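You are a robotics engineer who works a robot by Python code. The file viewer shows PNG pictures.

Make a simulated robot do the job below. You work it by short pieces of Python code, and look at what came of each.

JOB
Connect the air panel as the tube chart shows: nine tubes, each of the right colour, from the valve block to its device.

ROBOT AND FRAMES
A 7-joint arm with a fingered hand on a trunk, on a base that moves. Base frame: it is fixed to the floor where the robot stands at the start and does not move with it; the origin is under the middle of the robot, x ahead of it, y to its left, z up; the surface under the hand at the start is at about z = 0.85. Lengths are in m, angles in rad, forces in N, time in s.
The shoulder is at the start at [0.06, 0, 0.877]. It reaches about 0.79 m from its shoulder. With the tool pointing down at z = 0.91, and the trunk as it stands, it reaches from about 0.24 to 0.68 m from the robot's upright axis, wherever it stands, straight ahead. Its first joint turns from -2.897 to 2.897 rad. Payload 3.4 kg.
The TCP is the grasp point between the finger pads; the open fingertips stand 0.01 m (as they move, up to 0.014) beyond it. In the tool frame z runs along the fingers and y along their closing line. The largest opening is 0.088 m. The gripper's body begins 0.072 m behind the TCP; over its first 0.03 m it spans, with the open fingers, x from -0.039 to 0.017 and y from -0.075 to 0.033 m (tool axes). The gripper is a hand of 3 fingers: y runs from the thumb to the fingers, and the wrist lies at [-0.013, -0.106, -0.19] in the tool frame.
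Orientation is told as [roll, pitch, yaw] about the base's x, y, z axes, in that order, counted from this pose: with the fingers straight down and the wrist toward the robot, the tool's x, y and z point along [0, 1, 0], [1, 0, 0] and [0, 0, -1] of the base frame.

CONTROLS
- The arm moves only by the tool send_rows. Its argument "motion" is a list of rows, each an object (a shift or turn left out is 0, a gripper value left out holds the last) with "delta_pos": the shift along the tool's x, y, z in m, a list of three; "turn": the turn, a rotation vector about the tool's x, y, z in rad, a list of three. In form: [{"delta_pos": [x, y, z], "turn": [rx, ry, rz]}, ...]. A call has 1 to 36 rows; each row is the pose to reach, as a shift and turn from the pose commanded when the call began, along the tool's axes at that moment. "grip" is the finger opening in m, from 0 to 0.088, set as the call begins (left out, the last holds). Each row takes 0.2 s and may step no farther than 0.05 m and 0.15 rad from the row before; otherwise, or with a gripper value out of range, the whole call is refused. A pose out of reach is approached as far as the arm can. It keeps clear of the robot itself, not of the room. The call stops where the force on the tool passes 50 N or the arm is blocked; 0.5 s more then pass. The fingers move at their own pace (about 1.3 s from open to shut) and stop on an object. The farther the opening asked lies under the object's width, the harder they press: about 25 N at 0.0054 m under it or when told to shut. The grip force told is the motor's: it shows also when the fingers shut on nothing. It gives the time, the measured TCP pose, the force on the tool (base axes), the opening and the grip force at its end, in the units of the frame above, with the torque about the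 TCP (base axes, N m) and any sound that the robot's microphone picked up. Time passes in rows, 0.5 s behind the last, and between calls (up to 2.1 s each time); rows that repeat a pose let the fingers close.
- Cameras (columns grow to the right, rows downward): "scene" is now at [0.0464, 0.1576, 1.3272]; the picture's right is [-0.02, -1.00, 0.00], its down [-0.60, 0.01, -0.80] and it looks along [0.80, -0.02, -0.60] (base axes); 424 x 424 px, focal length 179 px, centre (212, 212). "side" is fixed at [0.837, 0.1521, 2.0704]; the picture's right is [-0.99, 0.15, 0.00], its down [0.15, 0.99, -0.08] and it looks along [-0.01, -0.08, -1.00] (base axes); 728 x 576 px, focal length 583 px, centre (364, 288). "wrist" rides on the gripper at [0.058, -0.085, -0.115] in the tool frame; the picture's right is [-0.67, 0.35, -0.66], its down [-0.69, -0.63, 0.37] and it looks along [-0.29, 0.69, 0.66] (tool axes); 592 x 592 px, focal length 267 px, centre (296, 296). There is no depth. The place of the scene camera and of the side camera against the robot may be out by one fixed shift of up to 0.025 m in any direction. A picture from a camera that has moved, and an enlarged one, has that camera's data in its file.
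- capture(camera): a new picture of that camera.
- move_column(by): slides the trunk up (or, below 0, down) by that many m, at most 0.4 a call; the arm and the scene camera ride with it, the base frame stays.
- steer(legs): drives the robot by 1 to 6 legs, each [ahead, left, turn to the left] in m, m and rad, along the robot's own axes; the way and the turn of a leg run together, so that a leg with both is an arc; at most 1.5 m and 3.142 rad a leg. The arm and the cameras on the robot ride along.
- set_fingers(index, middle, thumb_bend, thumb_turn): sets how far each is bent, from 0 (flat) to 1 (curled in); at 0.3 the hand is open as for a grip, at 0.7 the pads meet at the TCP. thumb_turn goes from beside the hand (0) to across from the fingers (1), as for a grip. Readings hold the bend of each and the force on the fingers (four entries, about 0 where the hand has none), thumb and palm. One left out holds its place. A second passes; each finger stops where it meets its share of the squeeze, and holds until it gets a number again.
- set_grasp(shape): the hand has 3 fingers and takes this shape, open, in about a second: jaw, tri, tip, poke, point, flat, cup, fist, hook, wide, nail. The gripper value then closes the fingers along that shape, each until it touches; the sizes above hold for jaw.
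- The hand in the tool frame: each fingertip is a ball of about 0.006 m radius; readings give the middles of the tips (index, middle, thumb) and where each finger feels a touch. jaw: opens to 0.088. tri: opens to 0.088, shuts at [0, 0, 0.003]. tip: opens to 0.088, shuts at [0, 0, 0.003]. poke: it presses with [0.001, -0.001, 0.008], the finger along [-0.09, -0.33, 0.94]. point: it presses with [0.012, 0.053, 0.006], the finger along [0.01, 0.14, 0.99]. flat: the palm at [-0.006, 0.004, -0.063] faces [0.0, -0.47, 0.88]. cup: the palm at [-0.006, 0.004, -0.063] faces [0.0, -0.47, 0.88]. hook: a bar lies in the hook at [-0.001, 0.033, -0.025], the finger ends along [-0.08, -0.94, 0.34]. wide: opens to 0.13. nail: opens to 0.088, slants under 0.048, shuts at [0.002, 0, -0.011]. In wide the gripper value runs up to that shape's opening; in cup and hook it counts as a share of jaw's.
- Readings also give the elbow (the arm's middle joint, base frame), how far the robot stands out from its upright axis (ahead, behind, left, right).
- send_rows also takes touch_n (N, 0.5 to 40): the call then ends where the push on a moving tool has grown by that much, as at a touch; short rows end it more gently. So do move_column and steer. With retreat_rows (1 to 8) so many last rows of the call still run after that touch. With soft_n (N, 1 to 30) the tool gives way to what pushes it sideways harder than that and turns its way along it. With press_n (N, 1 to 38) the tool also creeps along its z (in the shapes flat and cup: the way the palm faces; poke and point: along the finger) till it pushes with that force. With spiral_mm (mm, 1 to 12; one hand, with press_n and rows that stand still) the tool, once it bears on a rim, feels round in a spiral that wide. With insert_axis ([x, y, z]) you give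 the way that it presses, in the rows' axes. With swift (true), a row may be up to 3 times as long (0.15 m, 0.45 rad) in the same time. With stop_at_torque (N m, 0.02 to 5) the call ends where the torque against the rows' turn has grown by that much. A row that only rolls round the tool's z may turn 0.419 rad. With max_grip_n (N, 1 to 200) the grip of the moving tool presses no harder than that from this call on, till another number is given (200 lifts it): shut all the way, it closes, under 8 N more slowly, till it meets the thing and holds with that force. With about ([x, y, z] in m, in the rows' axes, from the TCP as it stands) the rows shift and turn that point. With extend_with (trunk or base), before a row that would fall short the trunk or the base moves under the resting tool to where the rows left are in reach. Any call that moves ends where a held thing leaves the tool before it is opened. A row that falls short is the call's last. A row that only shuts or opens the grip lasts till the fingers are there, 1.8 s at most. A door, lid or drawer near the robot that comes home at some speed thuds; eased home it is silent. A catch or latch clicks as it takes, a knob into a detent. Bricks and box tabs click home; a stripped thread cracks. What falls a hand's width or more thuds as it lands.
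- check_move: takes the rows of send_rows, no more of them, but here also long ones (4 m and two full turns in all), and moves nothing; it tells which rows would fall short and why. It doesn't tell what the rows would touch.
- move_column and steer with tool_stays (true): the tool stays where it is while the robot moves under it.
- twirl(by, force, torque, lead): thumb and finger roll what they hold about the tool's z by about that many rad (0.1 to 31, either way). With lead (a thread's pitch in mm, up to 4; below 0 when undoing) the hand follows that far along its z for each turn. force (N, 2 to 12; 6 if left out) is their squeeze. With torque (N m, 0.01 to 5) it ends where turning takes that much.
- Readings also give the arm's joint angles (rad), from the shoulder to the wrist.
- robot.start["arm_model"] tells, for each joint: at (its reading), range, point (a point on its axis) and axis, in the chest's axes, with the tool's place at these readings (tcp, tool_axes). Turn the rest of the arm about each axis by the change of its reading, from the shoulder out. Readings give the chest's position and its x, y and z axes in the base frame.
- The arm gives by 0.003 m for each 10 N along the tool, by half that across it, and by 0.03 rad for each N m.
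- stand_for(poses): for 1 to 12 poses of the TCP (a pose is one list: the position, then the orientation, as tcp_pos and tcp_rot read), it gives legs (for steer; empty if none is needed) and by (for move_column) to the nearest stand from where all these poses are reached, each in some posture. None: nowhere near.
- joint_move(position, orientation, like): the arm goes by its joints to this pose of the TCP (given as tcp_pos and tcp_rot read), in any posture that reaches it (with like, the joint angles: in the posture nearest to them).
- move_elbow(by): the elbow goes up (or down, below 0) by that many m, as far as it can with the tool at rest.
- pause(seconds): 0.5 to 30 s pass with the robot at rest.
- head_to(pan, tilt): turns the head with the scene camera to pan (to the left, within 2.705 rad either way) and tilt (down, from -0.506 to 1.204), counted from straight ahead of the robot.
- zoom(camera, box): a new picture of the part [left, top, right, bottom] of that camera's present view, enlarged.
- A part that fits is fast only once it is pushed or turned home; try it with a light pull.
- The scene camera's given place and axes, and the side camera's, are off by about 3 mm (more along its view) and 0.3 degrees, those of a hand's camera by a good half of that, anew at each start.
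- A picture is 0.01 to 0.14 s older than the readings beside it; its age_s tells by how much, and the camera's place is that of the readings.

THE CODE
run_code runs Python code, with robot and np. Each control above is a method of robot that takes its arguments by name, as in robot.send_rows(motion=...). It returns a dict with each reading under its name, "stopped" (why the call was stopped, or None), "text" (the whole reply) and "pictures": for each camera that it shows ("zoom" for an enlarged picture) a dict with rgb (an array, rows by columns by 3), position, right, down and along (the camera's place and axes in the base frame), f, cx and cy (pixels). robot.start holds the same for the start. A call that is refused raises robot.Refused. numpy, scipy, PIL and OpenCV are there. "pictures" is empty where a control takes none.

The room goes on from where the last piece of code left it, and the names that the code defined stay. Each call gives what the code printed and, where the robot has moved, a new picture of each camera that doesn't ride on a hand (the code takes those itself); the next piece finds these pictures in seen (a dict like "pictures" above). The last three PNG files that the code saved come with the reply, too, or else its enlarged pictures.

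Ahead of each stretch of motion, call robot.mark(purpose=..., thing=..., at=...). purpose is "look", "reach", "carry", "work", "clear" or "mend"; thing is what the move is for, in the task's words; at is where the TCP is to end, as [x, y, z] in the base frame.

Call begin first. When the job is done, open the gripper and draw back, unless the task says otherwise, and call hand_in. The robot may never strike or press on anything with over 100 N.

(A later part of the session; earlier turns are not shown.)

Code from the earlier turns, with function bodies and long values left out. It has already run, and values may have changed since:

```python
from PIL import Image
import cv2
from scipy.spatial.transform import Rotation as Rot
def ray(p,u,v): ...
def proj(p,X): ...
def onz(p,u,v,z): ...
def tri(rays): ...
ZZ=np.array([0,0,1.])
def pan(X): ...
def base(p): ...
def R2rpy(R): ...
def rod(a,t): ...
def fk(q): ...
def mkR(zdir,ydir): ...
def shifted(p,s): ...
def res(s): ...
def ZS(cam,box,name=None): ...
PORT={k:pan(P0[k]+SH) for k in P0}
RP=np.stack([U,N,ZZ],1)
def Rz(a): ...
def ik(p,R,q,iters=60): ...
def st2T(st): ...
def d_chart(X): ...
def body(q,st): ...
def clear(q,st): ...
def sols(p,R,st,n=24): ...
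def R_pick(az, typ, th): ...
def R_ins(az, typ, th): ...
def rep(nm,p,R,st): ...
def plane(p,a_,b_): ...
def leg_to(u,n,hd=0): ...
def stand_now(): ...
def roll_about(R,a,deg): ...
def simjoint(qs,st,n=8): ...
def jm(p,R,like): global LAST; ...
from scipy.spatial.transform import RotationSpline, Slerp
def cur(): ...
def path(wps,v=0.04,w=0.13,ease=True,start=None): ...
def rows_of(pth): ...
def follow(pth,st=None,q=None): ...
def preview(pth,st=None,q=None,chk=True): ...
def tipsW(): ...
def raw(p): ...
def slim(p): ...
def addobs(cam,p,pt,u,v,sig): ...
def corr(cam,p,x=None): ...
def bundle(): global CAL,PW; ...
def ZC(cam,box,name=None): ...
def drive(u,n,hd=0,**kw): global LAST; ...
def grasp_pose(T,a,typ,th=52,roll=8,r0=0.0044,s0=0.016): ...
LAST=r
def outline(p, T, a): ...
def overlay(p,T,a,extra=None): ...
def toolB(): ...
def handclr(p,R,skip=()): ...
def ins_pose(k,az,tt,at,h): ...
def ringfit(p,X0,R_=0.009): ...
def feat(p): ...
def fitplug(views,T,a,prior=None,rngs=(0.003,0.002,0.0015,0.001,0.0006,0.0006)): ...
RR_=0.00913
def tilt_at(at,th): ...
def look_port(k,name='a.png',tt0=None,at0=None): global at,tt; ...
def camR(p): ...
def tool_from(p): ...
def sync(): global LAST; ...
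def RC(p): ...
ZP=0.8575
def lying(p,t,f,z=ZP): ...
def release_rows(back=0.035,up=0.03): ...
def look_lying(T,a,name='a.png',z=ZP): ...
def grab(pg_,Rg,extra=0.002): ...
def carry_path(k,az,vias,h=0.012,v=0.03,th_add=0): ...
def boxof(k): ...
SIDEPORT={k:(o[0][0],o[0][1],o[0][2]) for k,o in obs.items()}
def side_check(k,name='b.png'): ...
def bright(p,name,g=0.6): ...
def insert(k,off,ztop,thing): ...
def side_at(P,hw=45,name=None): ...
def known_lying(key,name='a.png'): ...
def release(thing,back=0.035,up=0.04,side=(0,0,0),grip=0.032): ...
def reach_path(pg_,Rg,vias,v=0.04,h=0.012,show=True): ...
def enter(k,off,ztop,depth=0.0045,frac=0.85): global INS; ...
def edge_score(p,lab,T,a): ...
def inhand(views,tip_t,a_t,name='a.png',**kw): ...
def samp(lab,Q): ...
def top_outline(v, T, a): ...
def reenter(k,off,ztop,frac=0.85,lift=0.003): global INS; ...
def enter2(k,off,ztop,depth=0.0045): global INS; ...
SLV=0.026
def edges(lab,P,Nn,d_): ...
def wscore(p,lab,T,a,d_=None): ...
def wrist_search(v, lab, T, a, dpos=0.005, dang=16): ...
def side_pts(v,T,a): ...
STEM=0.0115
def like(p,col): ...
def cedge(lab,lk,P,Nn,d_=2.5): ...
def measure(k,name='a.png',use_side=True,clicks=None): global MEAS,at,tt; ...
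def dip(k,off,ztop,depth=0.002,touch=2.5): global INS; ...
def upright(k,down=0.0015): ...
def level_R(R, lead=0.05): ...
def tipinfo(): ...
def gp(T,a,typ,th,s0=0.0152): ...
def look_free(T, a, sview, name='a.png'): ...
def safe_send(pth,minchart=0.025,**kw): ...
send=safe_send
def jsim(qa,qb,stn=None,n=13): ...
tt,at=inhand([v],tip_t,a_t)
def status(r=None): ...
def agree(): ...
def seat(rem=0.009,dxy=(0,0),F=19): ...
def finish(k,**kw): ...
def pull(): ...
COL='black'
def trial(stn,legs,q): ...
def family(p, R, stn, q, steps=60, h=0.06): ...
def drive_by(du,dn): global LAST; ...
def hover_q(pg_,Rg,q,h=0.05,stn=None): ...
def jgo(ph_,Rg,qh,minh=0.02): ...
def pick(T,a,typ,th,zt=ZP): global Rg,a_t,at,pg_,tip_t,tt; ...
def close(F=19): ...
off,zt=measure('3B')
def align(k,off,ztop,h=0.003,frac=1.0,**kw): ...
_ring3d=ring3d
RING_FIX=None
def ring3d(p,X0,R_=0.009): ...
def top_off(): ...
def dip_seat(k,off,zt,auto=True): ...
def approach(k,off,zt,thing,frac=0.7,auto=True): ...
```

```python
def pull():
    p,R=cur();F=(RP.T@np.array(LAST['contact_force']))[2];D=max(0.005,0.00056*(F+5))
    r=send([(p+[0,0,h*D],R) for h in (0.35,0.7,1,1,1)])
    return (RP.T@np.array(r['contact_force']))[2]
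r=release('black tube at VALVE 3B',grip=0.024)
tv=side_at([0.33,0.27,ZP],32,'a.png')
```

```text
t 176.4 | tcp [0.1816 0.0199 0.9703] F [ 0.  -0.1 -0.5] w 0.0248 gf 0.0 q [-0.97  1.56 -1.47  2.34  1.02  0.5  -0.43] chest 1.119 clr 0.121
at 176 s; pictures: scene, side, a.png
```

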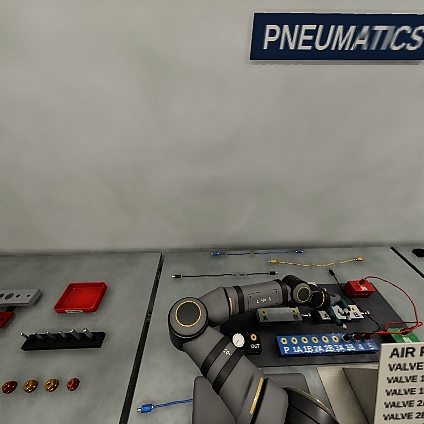

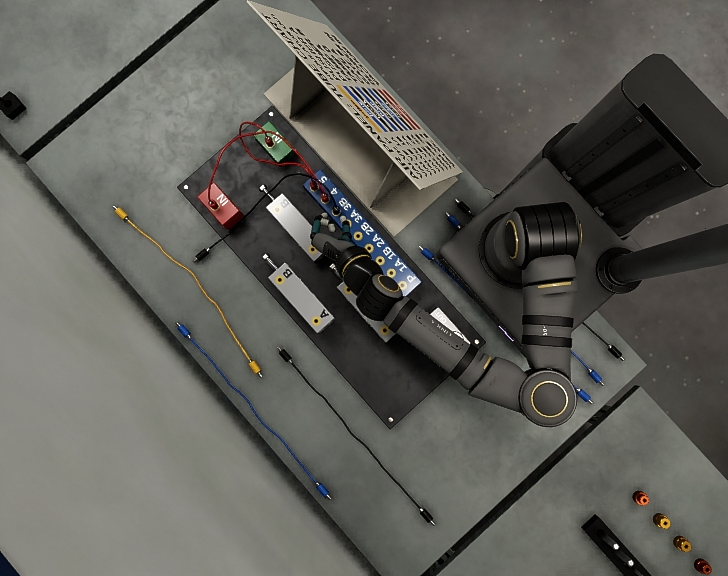

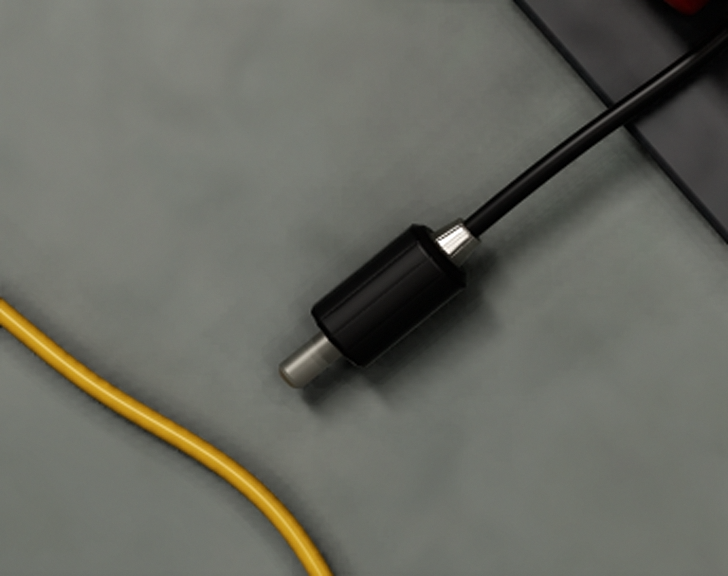

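```python
T,a=lying(tv,(285,378),(473,229))
pg_,Rg,tip_t,a_t=gp(T,a,'B',48)
for via in ([(0.24,0.15,1.02,0.5)],[(0.23,0.15,1.02,0.3)],[(0.23,0.17,1.02,0.2)]):
    pth=reach_path(pg_,Rg,via,h=0.013)
print(np.array([np.r_[x[0],x[2]] for x in follow(pth)])[::2].round(2))
```

```text
clicks [0.3295 0.2916 0.8575] len 0.0440 az 87.3 | fit [0.3291 0.2917 0.8575] az 88.3
17 rows ok True chart 0.106 hand (0.0006, 'blower', 9) at grasp (-0.0043, 'blower', 9) q [ 0.05  1.46 -1.07  1.42  2.44  0.49 -0.37] maxdq 0.21 elbow [-0.05  0.05  1.13]
17 rows ok True chart 0.107 hand (0.0006, 'blower', 9) at grasp (-0.0043, 'blower', 9) q [ 0.05  1.47 -1.08  1.42  2.44  0.49 -0.36] maxdq 0.21 elbow [-0.05  0.05  1.13]
18 rows ok True chart 0.107 hand (0.0006, 'blower', 9) at grasp (-0.0043, 'blower', 9) q [ 0.05  1.48 -1.09  1.42  2.44  0.5  -0.35] maxdq 0.21 elbow [-0.05  0.05  1.13]
[[-0.93  1.56 -1.51  2.28  1.01  0.54 -0.4   0.14]
 [-0.74  1.54 -1.62  1.98  0.97  0.7  -0.29  0.14]
 [-0.53  1.49 -1.67  1.69  1.    0.82 -0.14  0.14]
 [-0.42  1.43 -1.63  1.61  1.12  0.81 -0.04  0.14]
 [-0.31  1.36 -1.56  1.57  1.26  0.75  0.01  0.14]
 [-0.21  1.31 -1.45  1.55  1.44  0.67  0.01  0.13]
 [-0.11  1.27 -1.31  1.55  1.69  0.58 -0.06  0.12]
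 [-0.02  1.28 -1.17  1.54  2.05  0.53 -0.23  0.11]
 [ 0.03  1.4  -1.1   1.47  2.36  0.51 -0.32  0.11]]
at 176 s; pictures: none, as the robot has not moved
```

```python
def gp(T,a,typ,th,s0=0.0152,roll=None): return grasp_pose(T,a,typ,th=th,roll=ROLL if roll is None else roll,r0=0.0027,s0=s0)
ROLL=-1.0
for th in (50,53,56,59):
    out=[]
    for ro in (-1,4,7):
        pg_,Rg,tip_t,a_t=gp(T,a,'B',th,roll=ro);out.append(handclr(pg_,Rg))
    print(th,out,[ (az,handclr(*ins_pose('GB',az,tip_t,tilt_at(a_t,th+4),-0.015))) for az in (-30,-36,-42)])
```

```text
50 [(-0.0028, 'blower', 9), (0.0012, 'blower', 9), (0.0038, 'blower', 9)] [(-30, (0.0103, 'gate', 0)), (-36, (0.0103, 'gate', 0)), (-42, (0.0103, 'gate', 0))]
53 [(-0.0002, 'blower', 9), (0.0036, 'blower', 9), (0.0061, 'blower', 9)] [(-30, (0.0098, 'gate', 0)), (-36, (0.0098, 'gate', 0)), (-42, (0.0098, 'gate', 0))]
56 [(0.0029, 'blower', 9), (0.0064, 'blower', 9), (0.0087, 'blower', 9)] [(-30, (0.0092, 'gate', 0)), (-36, (0.0092, 'gate', 0)), (-42, (0.0092, 'gate', 0))]
59 [(0.0064, 'blower', 9), (0.0096, 'blower', 9), (0.0117, 'blower', 9)] [(-30, (0.0058, 'rodT', 14)), (-36, (0.007, 'rodT', 14)), (-42, (0.0087, 'gate', 0))]
at 176 s; pictures: none, as the robot has not moved
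```

```python
ROLL=3.0
pg_,Rg,tip_t,a_t=gp(T,a,'B',55)
pth=reach_path(pg_,Rg,[(0.23,0.16,1.02,0.4),(0.305,0.265,0.96,0.92)],h=0.013)
robot.mark(purpose='reach',thing='black tube, free end',at=list(base(pg_)))
r=send(pth,grip=0.028)
Tw,aw=look_lying(T,a)
ZC('side',[170,190,300,294],'b.png');
```

```text
16 rows ok True chart 0.114 hand (0.0105, 'blower', 9) at grasp (0.0047, 'blower', 9) q [-0.    1.51 -1.15  1.39  2.22  0.42 -0.17] maxdq 0.25 elbow [-0.06  0.06  1.12]
t 180.3 | tcp [0.3299 0.2673 0.8721] F [-0.   1.2  0.6] w 0.028 gf 0.1 q [ 0.    1.48 -1.16  1.39  2.17  0.43 -0.14] chest 1.117 clr 0.113
wrist fit [0.33   0.2923 0.8575] d [0.0009 0.0006 0.    ] az 88.9 [0.0186 0.9998 0.001 ]
at 180 s; pictures: scene, side, a.png, b.png
```

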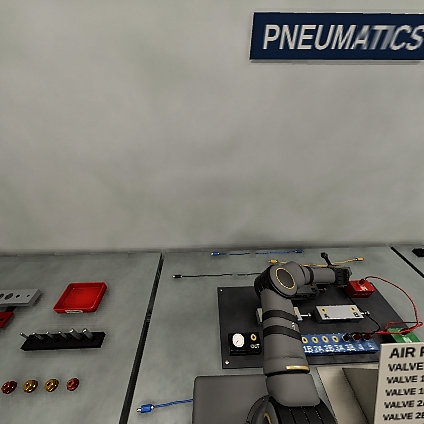

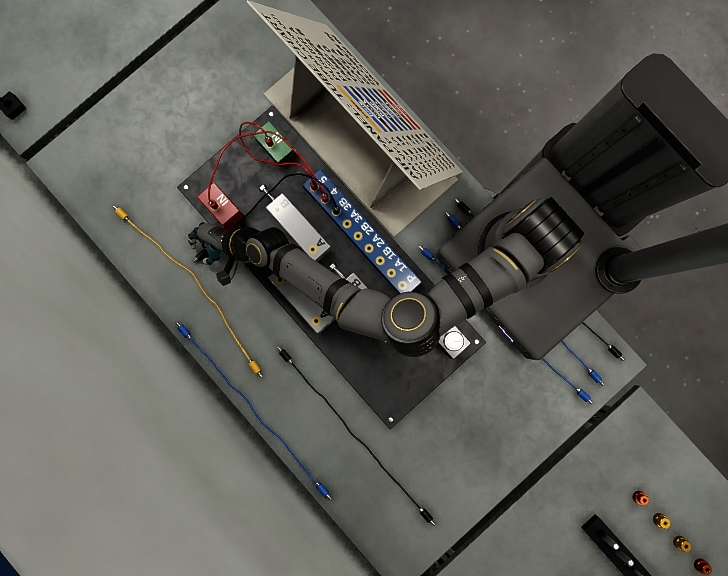

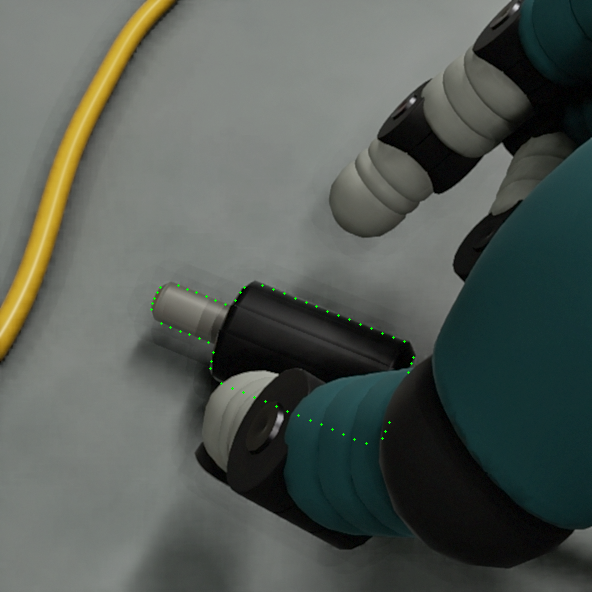

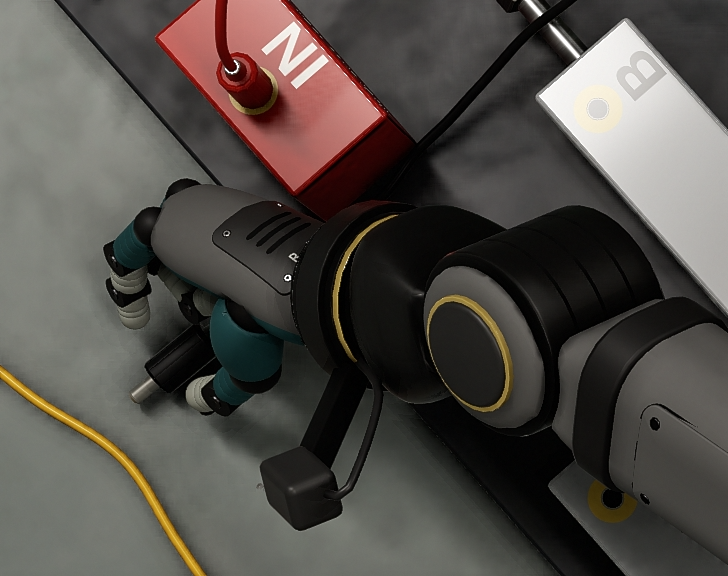

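```python
if pick((T+Tw)/2,a,'B',55):
    p,R=cur()
    pth=carry_path('GB',-38,[(*(p+[-0.006,-0.004,0.045]),0.02),(0.305,0.2,1.01,0.45),(0.31,0.10,1.04,0.92)],th_add=1)
    robot.mark(purpose='carry',thing='black tube to GATE B',at=list(base(pth[-1][0])))
    if min(handclr(*x)[0] for x in pth)>0.004:
        r=send(pth)
        off,zt=measure('GB')
        ZC('side',[170,110,400,294],'b.png')
```

```text
t 182.5 | tcp [0.3278 0.2635 0.8626] F [0.  1.3 0.7] w 0.0285 gf 0.1 q [-0.01  1.51 -1.15  1.39  2.21  0.42 -0.17] chest 1.117 clr 0.115
   > stopped in row 6: the force on the tool changed by as much as was asked; the commanded pose now lies on the ro
tips z [np.float64(0.8599), np.float64(0.8578)]
t 185.1 | tcp [0.3286 0.264  0.8609] F [ 0.4 -0.7  0.1] w 0.0091 gf 19.3 q [-0.01  1.51 -1.16  1.4   2.22  0.42 -0.17] chest 1.117 clr 0.115
   > mean force: [-0.14, 0.1, 0.22]
[[0.0018, 0.0087, 0.0033], [-0.0066, -0.0031, -0.0489], [0.0, -0.0123, 0.0021]]
score 11.0 tip_t [ 0.021  -0.0029  0.017 ] a_t [ 0.8204 -0.0754  0.5668] theta 55.4 tip(panel) [0.3237 0.2909 0.8591] axis [-0.047   0.9989 -0.0023]
GB -38 19 rows ok True chart 0.118 hand (0.0322, 'plugBL', 8) seat (0.0164, 'rodT', 14) q [-0.39  1.22 -1.05  2.01  1.31 -0.2  -1.02] maxdq 0.20
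t 189.4 | tcp [0.2843 0.0898 0.9382] F [-0.2 -0.3 -0.7] w 0.0089 gf 18.7 q [-0.47  1.26 -1.19  2.03  1.38 -0.06 -1.07] chest 1.117 clr 0.139
wrist only: score 12.0 ring-tip [-0.0006 -0.0005 -0.0128] axis [ 0.085  -0.0017 -0.9964]
side: top score 1.11 depth 0.0011 lateral 0.0000; bottom score 0.66 dd 0.0050
joint: ring-tip [-0.0084  0.0002 -0.0131] axis [ 0.2551 -0.0171 -0.9668] theta 43.8 ring [0.2861 0.0888 0.8979] ft [[0.0018, 0.0094, 0.0031], [0.0019, -0.0119, 0.0022]]
at 190 s; pictures: scene, side, a.png, b.png
```

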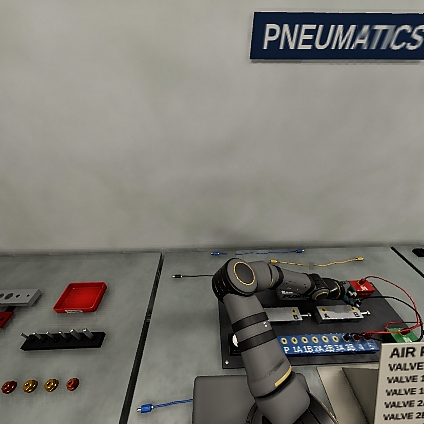

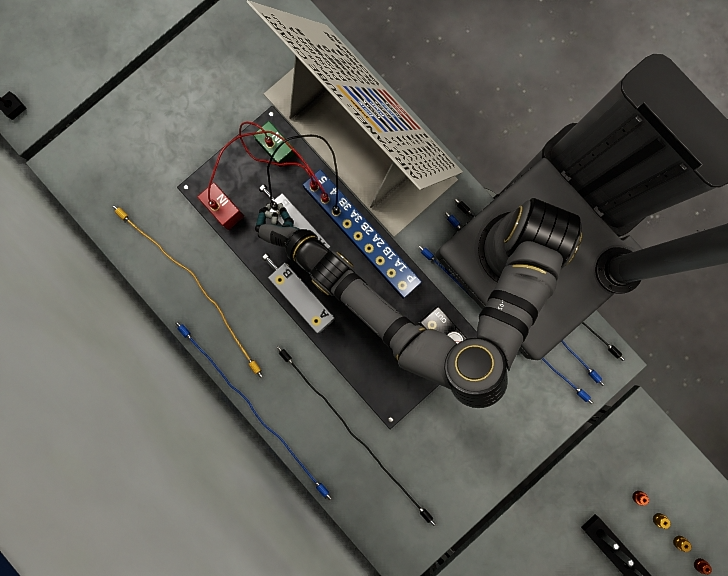

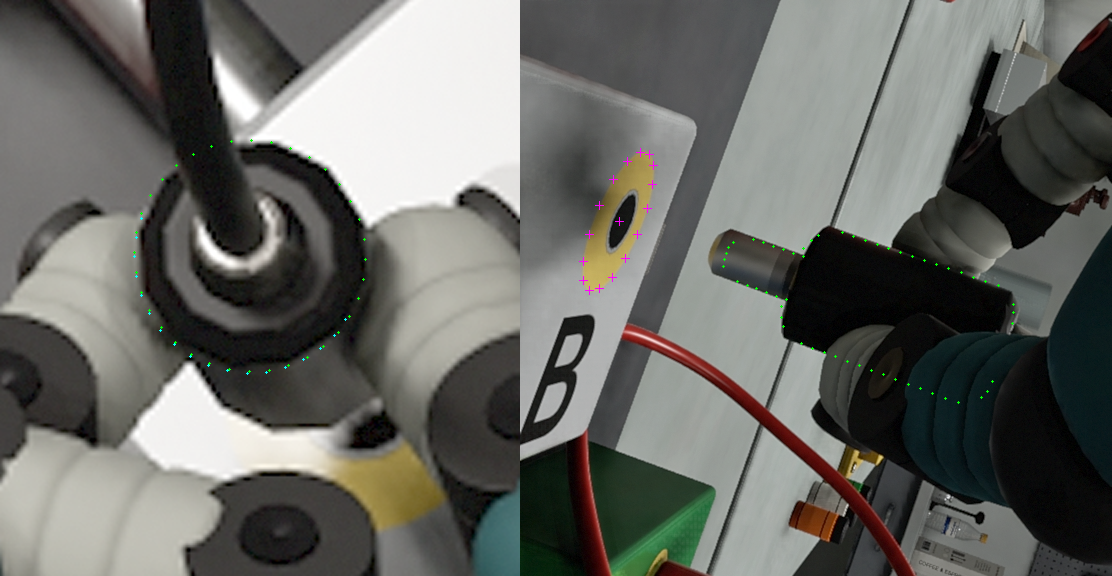

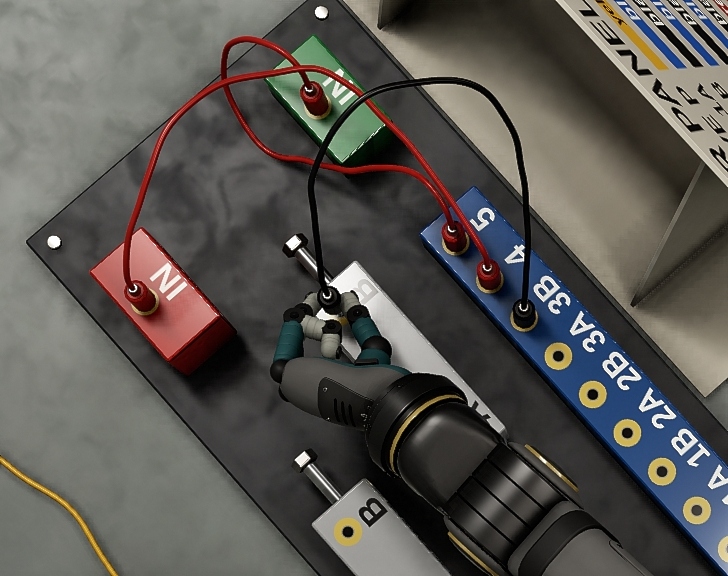

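```python
import inspect
def cedge(lab,lk,P,Nn,d_=2.5,bottom=False):
    i_=samp(lk,P-(d_+1)*Nn)[:,0];o_=samp(lk,P+(d_+1)*Nn)[:,0];i2=samp(lk,P-(d_+6)*Nn)[:,0]
    if bottom and COL=='black':
        Li=samp(lab,P-(d_+0.5)*Nn).mean(1);Lo=samp(lab,P+(d_+0.5)*Nn).mean(1)
        return np.minimum(edges(lab,P,Nn,d_),25)/25*0.5+np.clip((Lo-Li)/25,-0.5,1)*0.5
    return np.minimum(edges(lab,P,Nn,d_),22)/22*(0.15+0.85*i2)*0.6+(i_-o_)*0.7
def measure(k,name='a.png',use_side=True,clicks=None):
    global tt,at,MEAS
    w=sync();p,R=toolB();c=proj(corr('wrist',w),[p+R@(tt-at*0.038),base(PORT[k])])
    m=c.mean(0);h=int(max(50,np.abs(c[0]-c[1]).max()/2+22));v=ZC('wrist',[int(m[0])-h,int(m[1])-h,int(m[0])+h,int(m[1])+h]);lab=feat(v)
    try: X=ring3d(v,base(PORT[k]),RR_)
    except Exception as e: print('no ring',e);X=base(PORT[k])
    if np.linalg.norm(X-base(PORT[k]))>0.006: print('ring far off',pan(X));X=base(PORT[k])
    ft=np.array(LAST['fingertips']);c_=(ft[0]+ft[2])/2;dy=ft[0]-ft[2];dy/=np.linalg.norm(dy);C=np.array(v['position'])
    def slide(Pt):
        dd=Pt-C;n_=R@dy;return C+dd*((p+R@c_+0.0011*n_-C)@n_)/(dd@n_)
    T,a=p+R@tt,R@at
    for it in range(2):
        T,a,s=wrist_search(v,lab,T,a,*( (0.005,16) if it==0 else (0.0012,3)))
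        B_,U_=slide(T),slide(T-a*0.037);a=(B_-U_)/np.linalg.norm(B_-U_);T=(B_+U_)/2+a*0.0185
    T0_,a0=T.copy(),a.copy();print('wrist only: score %.1f'%s,'ring-tip',RP.T@(X-T),'axis',RP.T@a)
    vs=side_at(pan(T-a*0.02),24);q,u_,v_=SIDEPORT[k];vs=shifted(vs,X-onz(corr('side',q),u_,v_,X[2]));ls=feat(vs);lk=like(vs,COL);lat=np.zeros(2)
    if use_side:
        Bq=T-a*STEM;Uq=T-a*(STEM+SLV);db=(Bq-C)/np.linalg.norm(Bq-C);du=(Uq-C)/np.linalg.norm(Uq-C)
        P1,P0_,Nn,kk=side_pts(vs,T,a);g=np.arange(-24,24.1,1.0);G=np.array([(x,y) for x in g for y in g]);kp=kk<0.2
        e=cedge(ls,lk,(P1[kp][None]+G[:,None]).reshape(-1,2),np.tile(Nn[kp],(len(G),1))).reshape(len(G),-1);sc=e.mean(1);j=sc.argmax()
        Cq=T-a*(STEM+SLV-0.001);uv=proj(vs,Cq)+G[j]
        cv_=lambda x:np.array(x)/2+[234,144]
        if clicks and clicks[0]: uv=cv_(clicks[0])
        Cn,er=tri([ray(v,*proj(v,Cq)),ray(vs,*uv)]);dU=(Cn-Cq)@du;U_=Uq+du*dU;lat=uv-proj(vs,U_+a*0.001);best=[]
        for dd in np.arange(-0.006,0.0061,0.0002):
            B_=Bq+db*(dU+dd);a_=(B_-U_)/np.linalg.norm(B_-U_);P1,P0_,Nn,kk=side_pts(vs,B_+a_*STEM,a_);kp=kk>0.1;vis=np.linalg.norm(P0_.mean(0)-P1.mean(0))
            if clicks and clicks[1]=='pinch': s_=-abs(dd)
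            elif clicks and clicks[1]: s_=-np.linalg.norm(P0_.mean(0)+lat-cv_(clicks[1]))
            else: s_=cedge(ls,lk,P0_[kp]+lat,Nn[kp],bottom=True).mean()*(1 if vis>12 else 0.5)-0.5*(dd/0.009)**2
            best.append((s_,dd))
        sb,dd=max(best);B_=Bq+db*(dU+dd);print('side: top score %.2f depth %.4f lateral %.4f; bottom score %.2f dd %.4f'%(sc[j],dU,2*er[0],sb,dd))
        a=(B_-U_)/np.linalg.norm(B_-U_);T=(B_+U_)/2+a*(STEM+SLV/2)
    ph=np.linspace(0,2*np.pi,16,endpoint=False)
    i1=overlay(v,T,a,np.vstack([X+RR_*np.stack([np.cos(ph),np.sin(ph),0*ph],1),X]))
    i2=np.ascontiguousarray((255*(vs['rgb']/255.)**0.55).astype(np.uint8));P1,P0_,Nn,kk=side_pts(vs,T,a)
    i2=cv2.resize(i2[144:432,234:494],None,fx=2,fy=2,interpolation=cv2.INTER_CUBIC)
    for x in (P1+lat-[234,144])*2: cv2.circle(i2,(int(x[0]),int(x[1])),1,(0,255,0),-1)
    for x in (P0_[kk>0]+lat-[234,144])*2: cv2.circle(i2,(int(x[0]),int(x[1])),2,(255,0,255),-1)
    Image.fromarray(np.hstack([i2,i1[:576]])).save(name)
    tt,at=R.T@(T-p),R.T@a;off=RP.T@(X-T)
    print('joint: ring-tip',off,'axis',RP.T@a,'theta %.1f'%np.degrees(np.arctan2(at[0],at[2])),'ring',pan(X),'ft',ft[[0,2]].tolist())
    MEAS=dict(off=off,ztop=X[2],off0=RP.T@(X-T0_),tt0=R.T@(T0_-p),at0=R.T@a0,v=v,vs=vs)
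    return off,X[2]
tt,at=MEAS['tt0'],MEAS['at0']
off,zt=measure('GB')
```

```text
wrist only: score 11.9 ring-tip [-0.0005 -0.0005 -0.0129] axis [ 0.0848 -0.0016 -0.9964]
side: top score 1.11 depth 0.0012 lateral 0.0001; bottom score 0.71 dd -0.0002
joint: ring-tip [-0.0014 -0.0004 -0.0128] axis [ 0.0761 -0.0008 -0.9971] theta 52.5 ring [0.2863 0.0888 0.8979] ft [[0.0018, 0.0094, 0.0031], [0.0019, -0.0119, 0.0022]]
at 190 s; pictures: a.png
```

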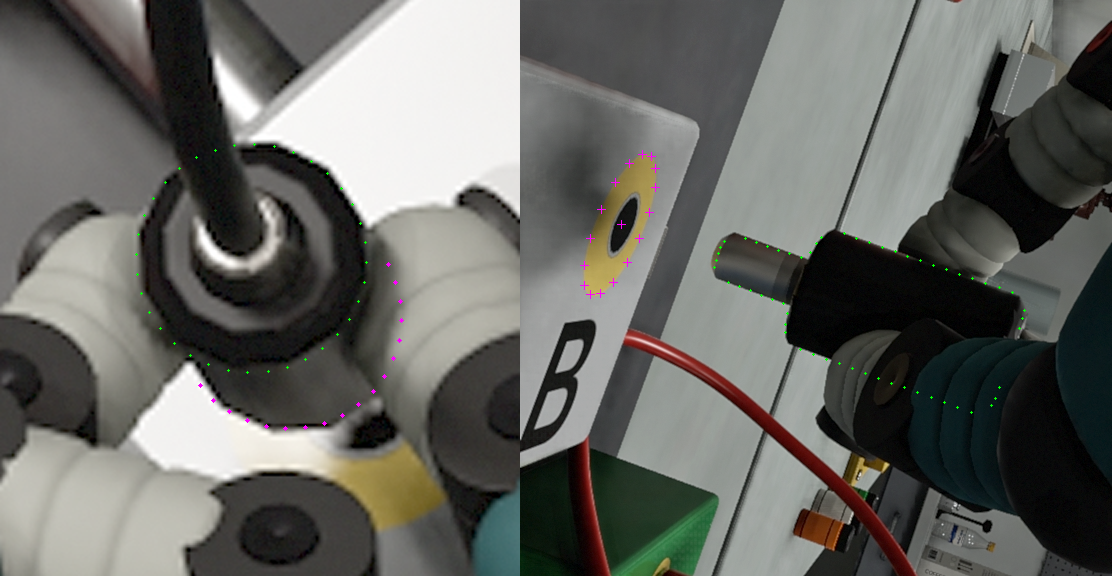

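```python
approach('GB',off,zt,'black tube into GATE B',0.8)
```

```text
seat clearance (0.0285, 'rodT', 14)
t 191.3 | tcp [0.285  0.09   0.9318] F [-0.   0.1  0.5] w 0.0073 gf 13.0 q [-0.39  1.16 -1.12  2.02  1.29 -0.09 -1.06] chest 1.117 clr 0.139
wrist only: score 11.4 ring-tip [-0.0039 -0.0018 -0.0049] axis [ 0.1168  0.06   -0.9913]
side: top score 1.07 depth 0.0007 lateral 0.0005; bottom score 0.65 dd -0.0014
joint: ring-tip [-0.0026 -0.002  -0.0049] axis [ 0.0647  0.0652 -0.9958] theta 52.8 ring [0.2859 0.0881 0.8992] ft [[0.0, 0.0099, 0.0035], [0.0031, -0.0121, 0.0026]]
CHECK
at 192 s; pictures: scene, side, b.png
```

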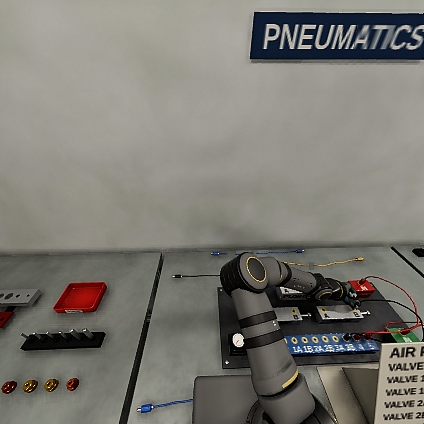

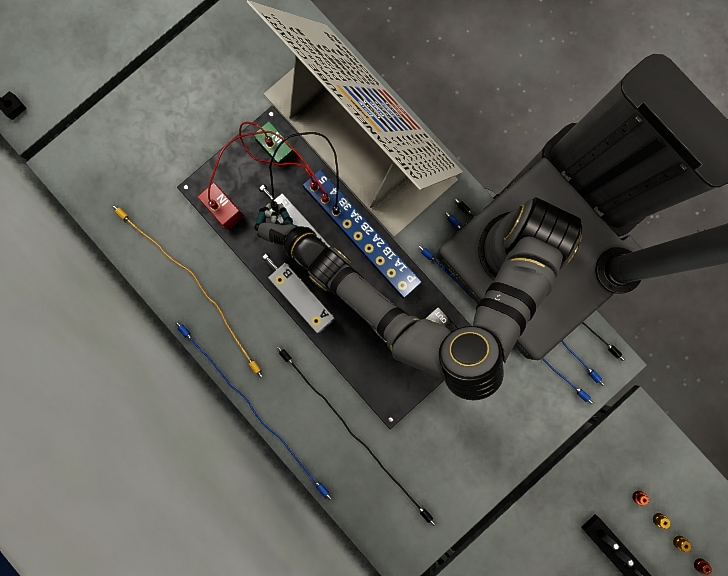

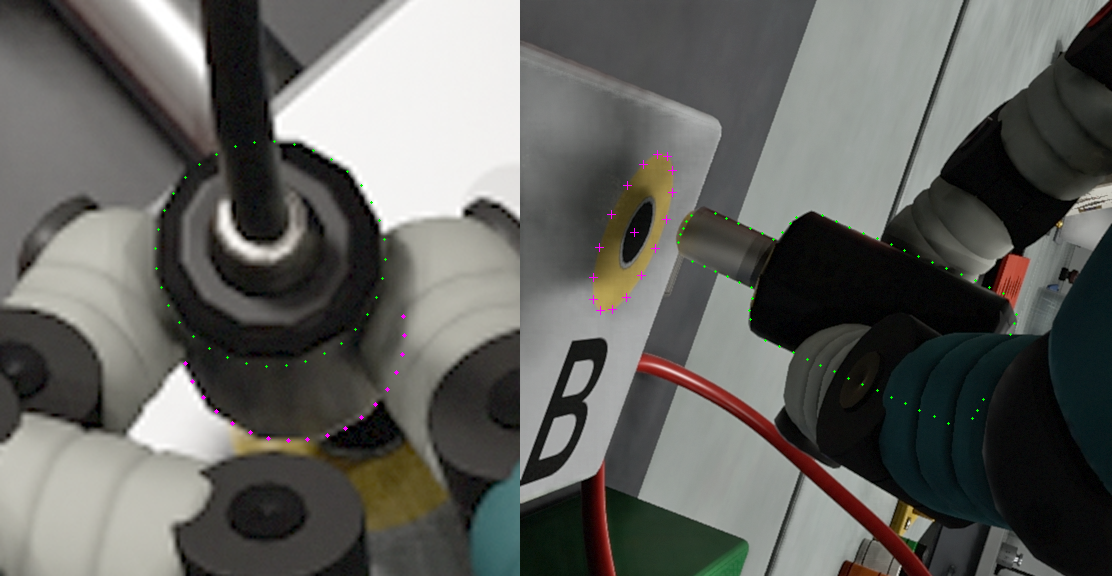

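```python
align('GB',MEAS['off']*0.7,MEAS['ztop'],0.0035,0.0,grip=0.0,max_grip_n=8)
off,zt=measure('GB','b.png')
if agree()<0.0028 and np.linalg.norm(off[:2])<0.003: dip_seat('GB',off,zt)
```

```text
seat clearance (0.0285, 'rodT', 14)
t 192.9 | tcp [0.2833 0.0884 0.9288] F [-0.4  0.3 -0.2] w 0.0087 gf 8.0 q [-0.39  1.15 -1.12  2.02  1.28 -0.1  -1.06] chest 1.117 clr 0.139
wrist only: score 11.7 ring-tip [ 0.001   0.0015 -0.0035] axis [ 0.0124  0.0135 -0.9998]
side: top score 1.15 depth 0.0005 lateral 0.0000; bottom score 0.54 dd 0.0008
joint: ring-tip [-0.0006  0.0017 -0.0034] axis [ 0.0415  0.0109 -0.9991] theta 51.9 ring [0.2864 0.0882 0.8982] ft [[0.001, 0.0094, 0.0032], [0.0001, -0.0131, 0.0036]]
t 195.2 | tcp [0.2823 0.0904 0.9223] F [-0.2 -0.2  2.4] w 0.0089 gf 7.9 q [-0.39  1.17 -1.1   2.01  1.29 -0.11 -1.05] chest 1.117 clr 0.139
depth 0.0026 [[0.0012, 0.0094, 0.0025], [-0.0076, -0.0017, -0.05], [0.0005, -0.0129, 0.0016]]
   thumb-index dz 0.0002 mid y -0.0017 mid [0.2832 0.0877 0.9221]
wrist only: score 12.2 ring-tip [ 0.0024 -0.0003  0.0015] axis [-0.0312  0.012  -0.9994]
side: top score 1.09 depth -0.0001 lateral 0.0001; bottom score 0.48 dd 0.0028
joint: ring-tip [-0.0014  0.      0.0018] axis [ 0.0719  0.0025 -0.9974] theta 50.3 ring [0.2864 0.0879 0.8983] ft [[0.0012, 0.0094, 0.0025], [0.0005, -0.0129, 0.0016]]
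lateral 0.0001 depth 0.0015 top [0.0013 0.0001]
t 197.7 | tcp [0.2832 0.091  0.9115] F [ 0.7  2.5 16.2] w 0.0075 gf 18.9 q [-0.36  1.19 -1.06  2.    1.28 -0.14 -1.02] chest 1.117 clr 0.140
   > heard: snap
   thumb-index dz 0.0016 mid y -0.0007 mid [0.2847 0.0883 0.9089]
sank 0.0138
t 198.8 | tcp [0.2836 0.09   0.9146] F [-0.1 -0.4 -4.5] w 0.0067 gf 19.3 q [-0.38  1.18 -1.08  2.    1.28 -0.11 -1.04] chest 1.117 clr 0.139
   > mean force: [0.26, -0.77, -3.88]
SEATED GB pull -4.5
at 199 s; pictures: scene, side, b.png, c.png, a.png
```

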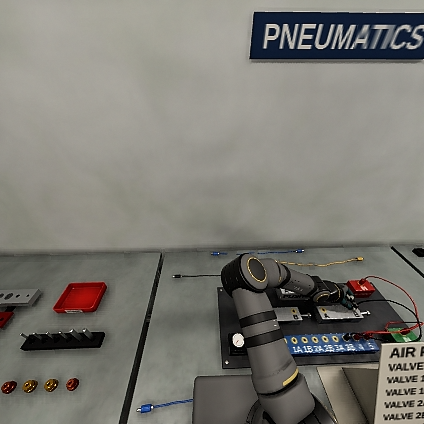

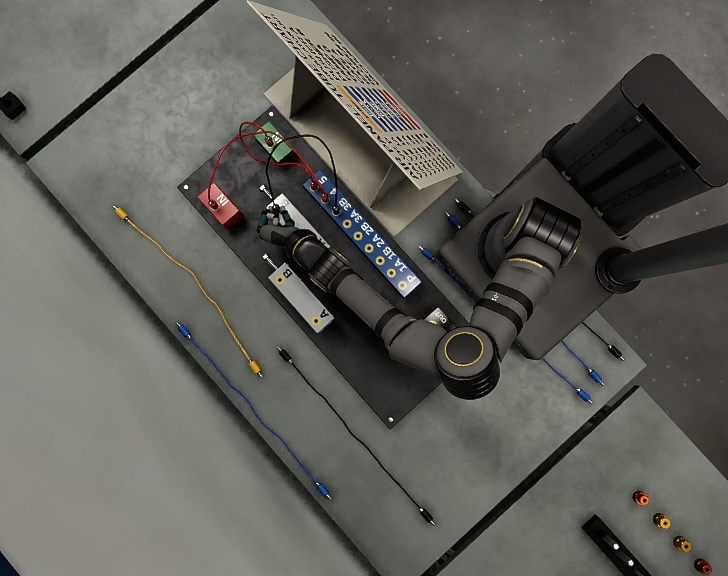

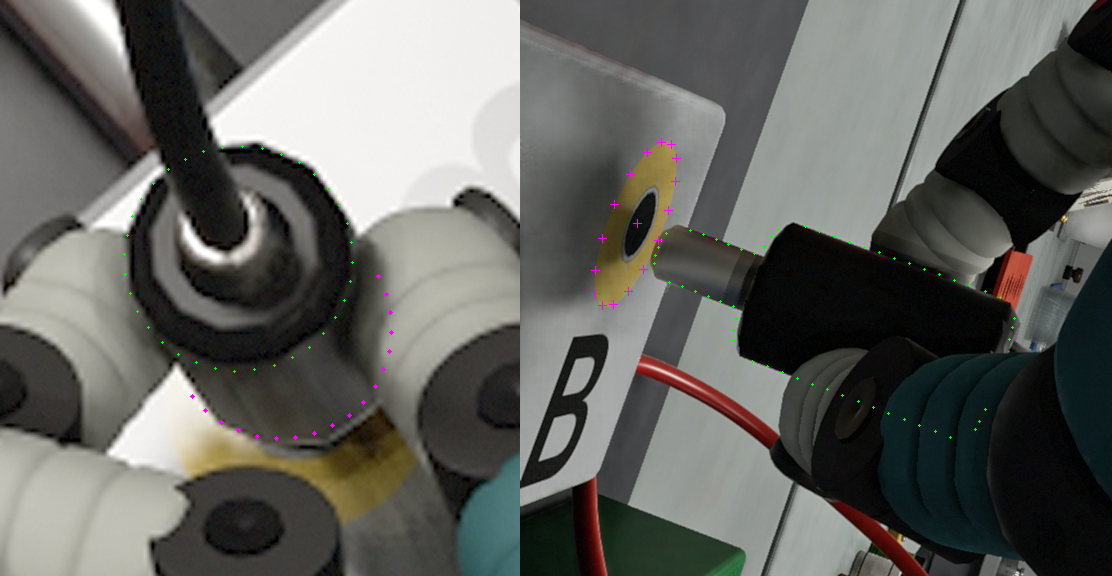

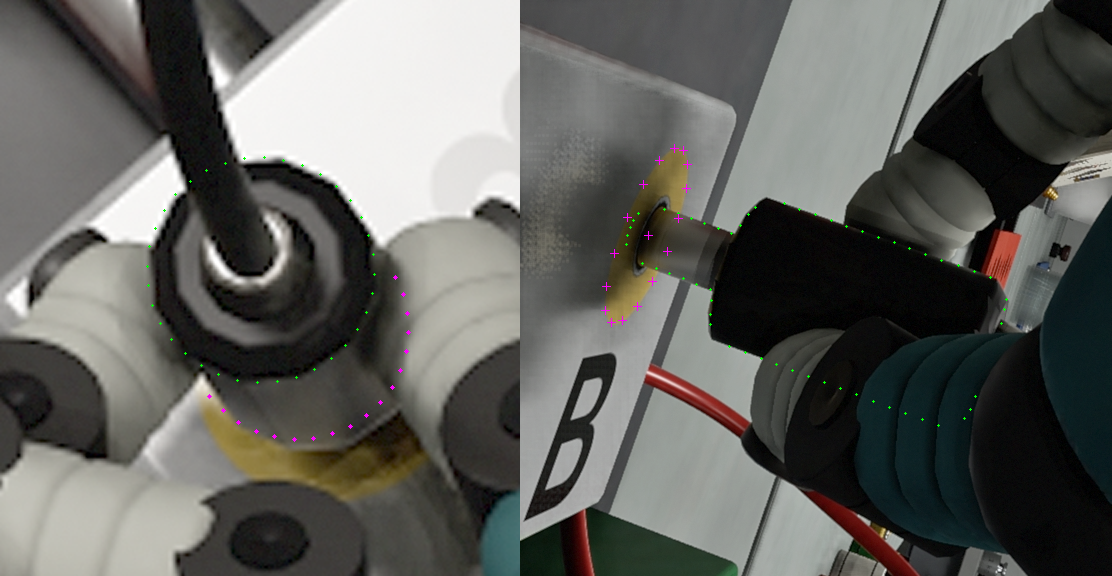

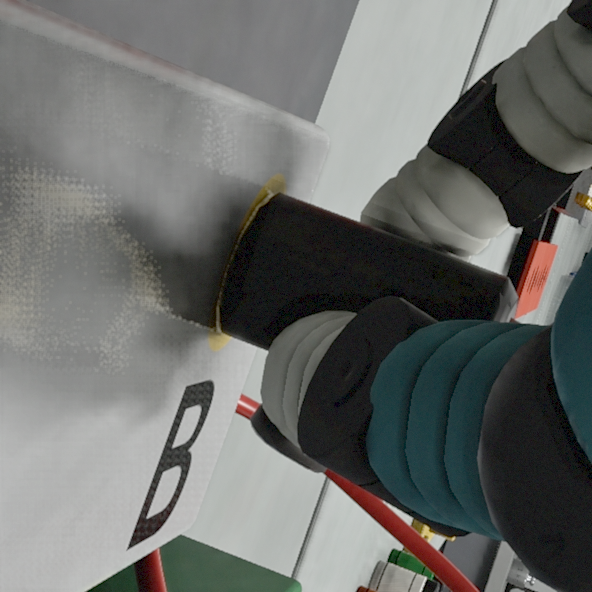

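```python
import inspect
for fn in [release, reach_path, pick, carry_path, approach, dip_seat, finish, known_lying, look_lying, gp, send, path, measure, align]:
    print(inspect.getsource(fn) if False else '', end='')
release('black tube at GATE B',grip=0.026)
ROLL=-1.0
status()
```

```text
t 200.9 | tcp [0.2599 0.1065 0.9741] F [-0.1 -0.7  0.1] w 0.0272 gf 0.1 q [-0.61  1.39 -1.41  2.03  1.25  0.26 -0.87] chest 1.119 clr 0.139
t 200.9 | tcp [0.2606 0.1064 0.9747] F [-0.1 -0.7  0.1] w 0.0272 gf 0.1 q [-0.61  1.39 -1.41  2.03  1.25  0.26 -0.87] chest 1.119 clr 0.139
at 201 s; pictures: scene, side
```

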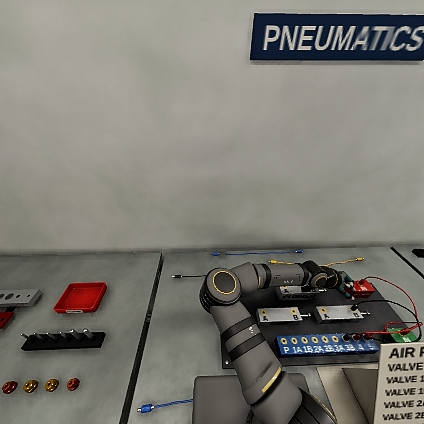

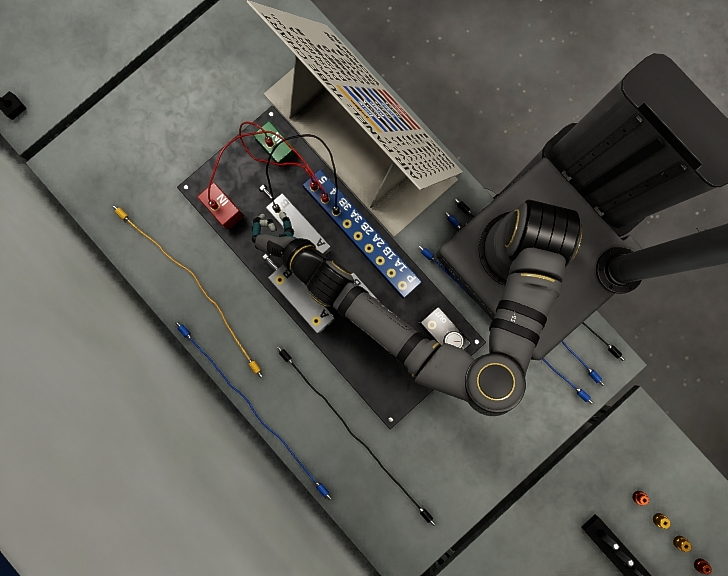

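```python
import inspect
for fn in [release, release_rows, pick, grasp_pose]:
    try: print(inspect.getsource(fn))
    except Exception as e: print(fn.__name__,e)
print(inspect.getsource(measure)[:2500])
print(stand_now())
Tb,ab=known_lying('bC_L','a.png')
Tk,ak=known_lying('kC_L','b.png')
print(Tb,ab,Tk,ak)
```

```text
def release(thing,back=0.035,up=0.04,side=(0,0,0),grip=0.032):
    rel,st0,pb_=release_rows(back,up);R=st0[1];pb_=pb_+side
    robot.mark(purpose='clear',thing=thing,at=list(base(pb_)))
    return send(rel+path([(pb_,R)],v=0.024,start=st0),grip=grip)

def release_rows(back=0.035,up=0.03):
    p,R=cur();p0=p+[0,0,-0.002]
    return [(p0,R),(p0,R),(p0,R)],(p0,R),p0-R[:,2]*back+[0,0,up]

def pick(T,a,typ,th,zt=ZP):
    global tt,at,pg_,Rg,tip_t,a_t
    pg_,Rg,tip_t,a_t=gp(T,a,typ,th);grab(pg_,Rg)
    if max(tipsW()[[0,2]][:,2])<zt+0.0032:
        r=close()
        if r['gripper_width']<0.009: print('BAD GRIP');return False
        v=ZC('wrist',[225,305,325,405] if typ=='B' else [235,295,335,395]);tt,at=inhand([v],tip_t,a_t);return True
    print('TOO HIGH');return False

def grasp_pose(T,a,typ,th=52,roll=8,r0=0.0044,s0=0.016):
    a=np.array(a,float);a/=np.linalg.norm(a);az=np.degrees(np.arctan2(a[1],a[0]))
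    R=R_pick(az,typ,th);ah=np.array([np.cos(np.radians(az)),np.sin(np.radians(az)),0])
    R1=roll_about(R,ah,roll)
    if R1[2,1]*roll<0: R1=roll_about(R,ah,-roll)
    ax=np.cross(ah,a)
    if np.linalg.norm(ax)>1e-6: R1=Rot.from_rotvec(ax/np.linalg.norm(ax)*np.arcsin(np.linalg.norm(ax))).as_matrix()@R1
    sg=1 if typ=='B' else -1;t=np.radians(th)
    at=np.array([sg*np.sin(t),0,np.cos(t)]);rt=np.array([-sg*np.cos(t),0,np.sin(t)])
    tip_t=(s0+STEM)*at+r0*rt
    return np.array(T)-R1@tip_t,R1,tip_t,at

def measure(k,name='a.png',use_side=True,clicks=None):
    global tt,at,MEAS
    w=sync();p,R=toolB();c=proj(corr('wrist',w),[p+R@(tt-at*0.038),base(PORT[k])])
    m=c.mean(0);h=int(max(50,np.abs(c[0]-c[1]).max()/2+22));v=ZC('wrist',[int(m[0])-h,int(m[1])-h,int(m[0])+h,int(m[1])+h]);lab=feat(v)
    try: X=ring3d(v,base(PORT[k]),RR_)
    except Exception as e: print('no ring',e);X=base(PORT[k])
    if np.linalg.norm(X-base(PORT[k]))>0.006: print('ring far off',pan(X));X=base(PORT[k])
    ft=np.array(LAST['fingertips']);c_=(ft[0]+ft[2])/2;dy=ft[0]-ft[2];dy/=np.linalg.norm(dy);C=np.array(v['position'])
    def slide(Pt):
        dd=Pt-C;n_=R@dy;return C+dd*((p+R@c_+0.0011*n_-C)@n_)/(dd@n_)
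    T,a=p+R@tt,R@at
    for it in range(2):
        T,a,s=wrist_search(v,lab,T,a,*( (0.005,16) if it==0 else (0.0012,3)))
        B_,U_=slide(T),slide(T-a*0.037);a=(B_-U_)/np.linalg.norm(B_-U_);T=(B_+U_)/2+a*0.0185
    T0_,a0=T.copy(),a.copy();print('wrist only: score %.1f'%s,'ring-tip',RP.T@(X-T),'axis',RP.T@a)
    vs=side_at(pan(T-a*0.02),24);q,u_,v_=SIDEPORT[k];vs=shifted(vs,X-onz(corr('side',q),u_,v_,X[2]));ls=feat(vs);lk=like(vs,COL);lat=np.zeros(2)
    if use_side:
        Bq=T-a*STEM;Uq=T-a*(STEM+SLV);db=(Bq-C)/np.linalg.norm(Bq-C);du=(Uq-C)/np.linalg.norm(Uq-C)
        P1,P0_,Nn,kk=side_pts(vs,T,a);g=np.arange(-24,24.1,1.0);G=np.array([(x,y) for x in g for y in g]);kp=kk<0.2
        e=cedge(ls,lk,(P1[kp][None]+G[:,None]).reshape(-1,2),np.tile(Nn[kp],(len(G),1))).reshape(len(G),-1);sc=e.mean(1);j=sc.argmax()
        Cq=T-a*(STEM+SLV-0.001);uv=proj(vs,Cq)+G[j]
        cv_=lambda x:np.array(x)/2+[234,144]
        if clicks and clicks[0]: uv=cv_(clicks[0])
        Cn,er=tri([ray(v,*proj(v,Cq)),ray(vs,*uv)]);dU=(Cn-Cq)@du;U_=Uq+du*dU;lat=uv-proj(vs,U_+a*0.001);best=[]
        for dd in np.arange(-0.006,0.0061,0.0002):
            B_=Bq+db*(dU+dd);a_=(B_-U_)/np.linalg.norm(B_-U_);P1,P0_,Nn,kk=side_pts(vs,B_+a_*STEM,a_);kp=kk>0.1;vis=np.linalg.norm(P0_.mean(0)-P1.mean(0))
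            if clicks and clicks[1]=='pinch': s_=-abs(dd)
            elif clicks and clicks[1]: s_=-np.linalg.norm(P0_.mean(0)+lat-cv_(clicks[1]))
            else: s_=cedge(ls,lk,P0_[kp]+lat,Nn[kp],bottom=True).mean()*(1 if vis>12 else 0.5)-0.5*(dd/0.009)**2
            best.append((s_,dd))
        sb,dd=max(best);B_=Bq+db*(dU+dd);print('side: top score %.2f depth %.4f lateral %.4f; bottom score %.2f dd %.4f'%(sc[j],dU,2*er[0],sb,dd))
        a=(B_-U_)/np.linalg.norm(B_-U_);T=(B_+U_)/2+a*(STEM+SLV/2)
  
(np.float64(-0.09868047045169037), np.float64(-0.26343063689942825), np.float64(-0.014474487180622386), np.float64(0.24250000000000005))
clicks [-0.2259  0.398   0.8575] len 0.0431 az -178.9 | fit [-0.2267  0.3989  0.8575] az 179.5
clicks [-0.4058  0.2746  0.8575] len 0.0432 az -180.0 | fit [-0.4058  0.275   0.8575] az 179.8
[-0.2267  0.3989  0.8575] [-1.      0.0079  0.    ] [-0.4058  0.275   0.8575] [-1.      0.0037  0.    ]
at 201 s; pictures: a.png, b.png
```

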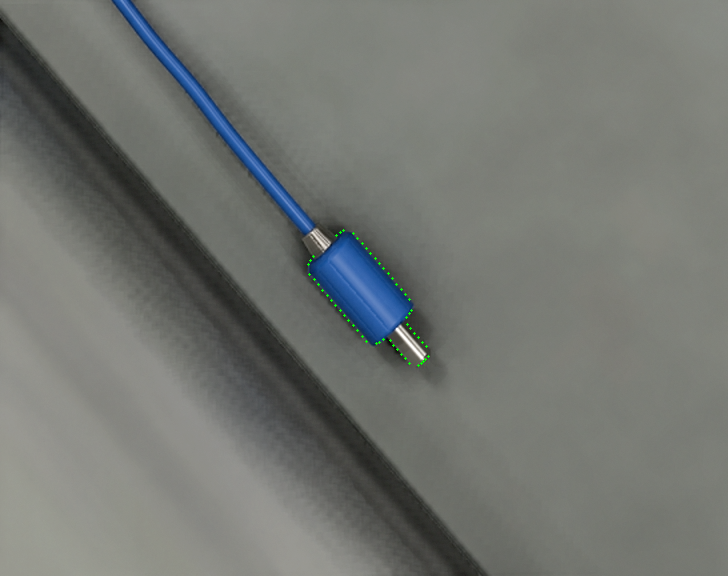

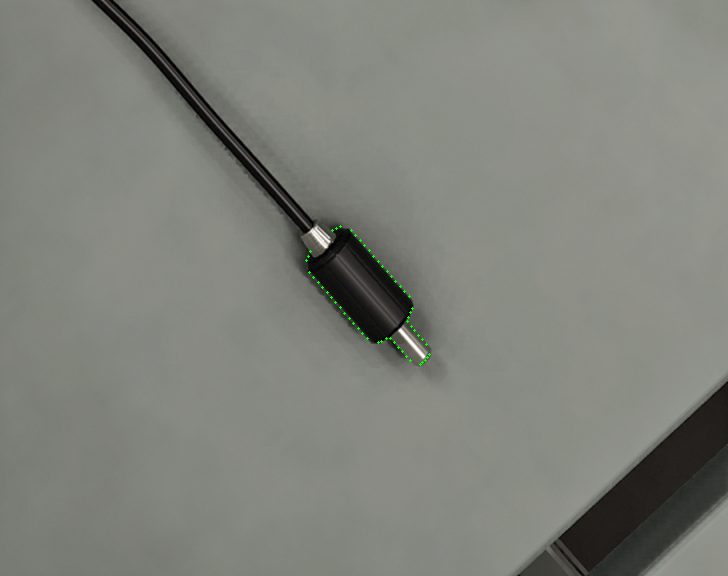

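```python
COL='blue';ROLL=-1.0
T,a=Tb,ab;th=47
pg_,Rg,tip_t,a_t=gp(T,a,'B',th);print(pg_,handclr(pg_,Rg))
pth=reach_path(pg_,Rg,[(0.16,0.19,1.0,0.22),(-0.05,0.32,0.98,0.68)],h=0.013)
f=follow(pth)
for (P,Q),x in list(zip(pth,f))[::2]: print(P.round(3),x[0].round(2),'%.3f'%x[2],handclr(P,Q))
print(robot.check_move(motion=rows_of(pth))['text'])
v=ZC('side',[100,190,400,430],'a.png')
```

```text
[-0.2     0.3987  0.8602] (-0.0049, 'wall', 4)
17 rows ok True chart 0.139 hand (-0.005, 'wall', 4) at grasp (-0.0049, 'wall', 4) q [-0.35  1.32 -0.7   1.18  2.05  0.96 -0.95] maxdq 0.13 elbow [-0.16  0.05  1.16]
[0.247 0.119 0.98 ] [-0.65  1.36 -1.44  2.03  1.23  0.32 -0.86] 0.139 (0.0665, 'plugGB', 3)
[0.188 0.169 0.997] [-0.73  1.26 -1.53  1.95  1.16  0.57 -0.8 ] 0.139 (0.0815, 'pusher', 3)
[0.125 0.214 0.999] [-0.76  1.15 -1.52  1.86  1.17  0.73 -0.75] 0.139 (0.0901, 'pusher', 0)
[0.059 0.256 0.995] [-0.76  1.05 -1.44  1.78  1.24  0.84 -0.71] 0.139 (0.0973, 'pusher', 0)
[-0.008  0.295  0.987] [-0.71  0.98 -1.31  1.69  1.37  0.91 -0.7 ] 0.139 (0.097, 'wall', 4)
[-0.073  0.334  0.975] [-0.62  0.97 -1.14  1.58  1.53  0.95 -0.72] 0.139 (0.0588, 'wall', 4)
[-0.138  0.374  0.955] [-0.52  1.05 -0.96  1.42  1.72  0.96 -0.74] 0.139 (0.0192, 'wall', 4)
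[-0.19   0.399  0.915] [-0.38  1.19 -0.76  1.25  1.96  1.   -0.87] 0.139 (-0.005, 'wall', 4)
[-0.2    0.399  0.873] [-0.36  1.29 -0.71  1.2   2.03  0.97 -0.93] 0.139 (-0.0049, 'wall', 4)
every row is in reach
fingertips at the last pose, as now bent (base frame): [[0.997, 0.458, 0.869], [0.996, 0.416, 0.896], [0.964, 0.435, 0.87]]
at 201 s; pictures: scene, side, a.png
```

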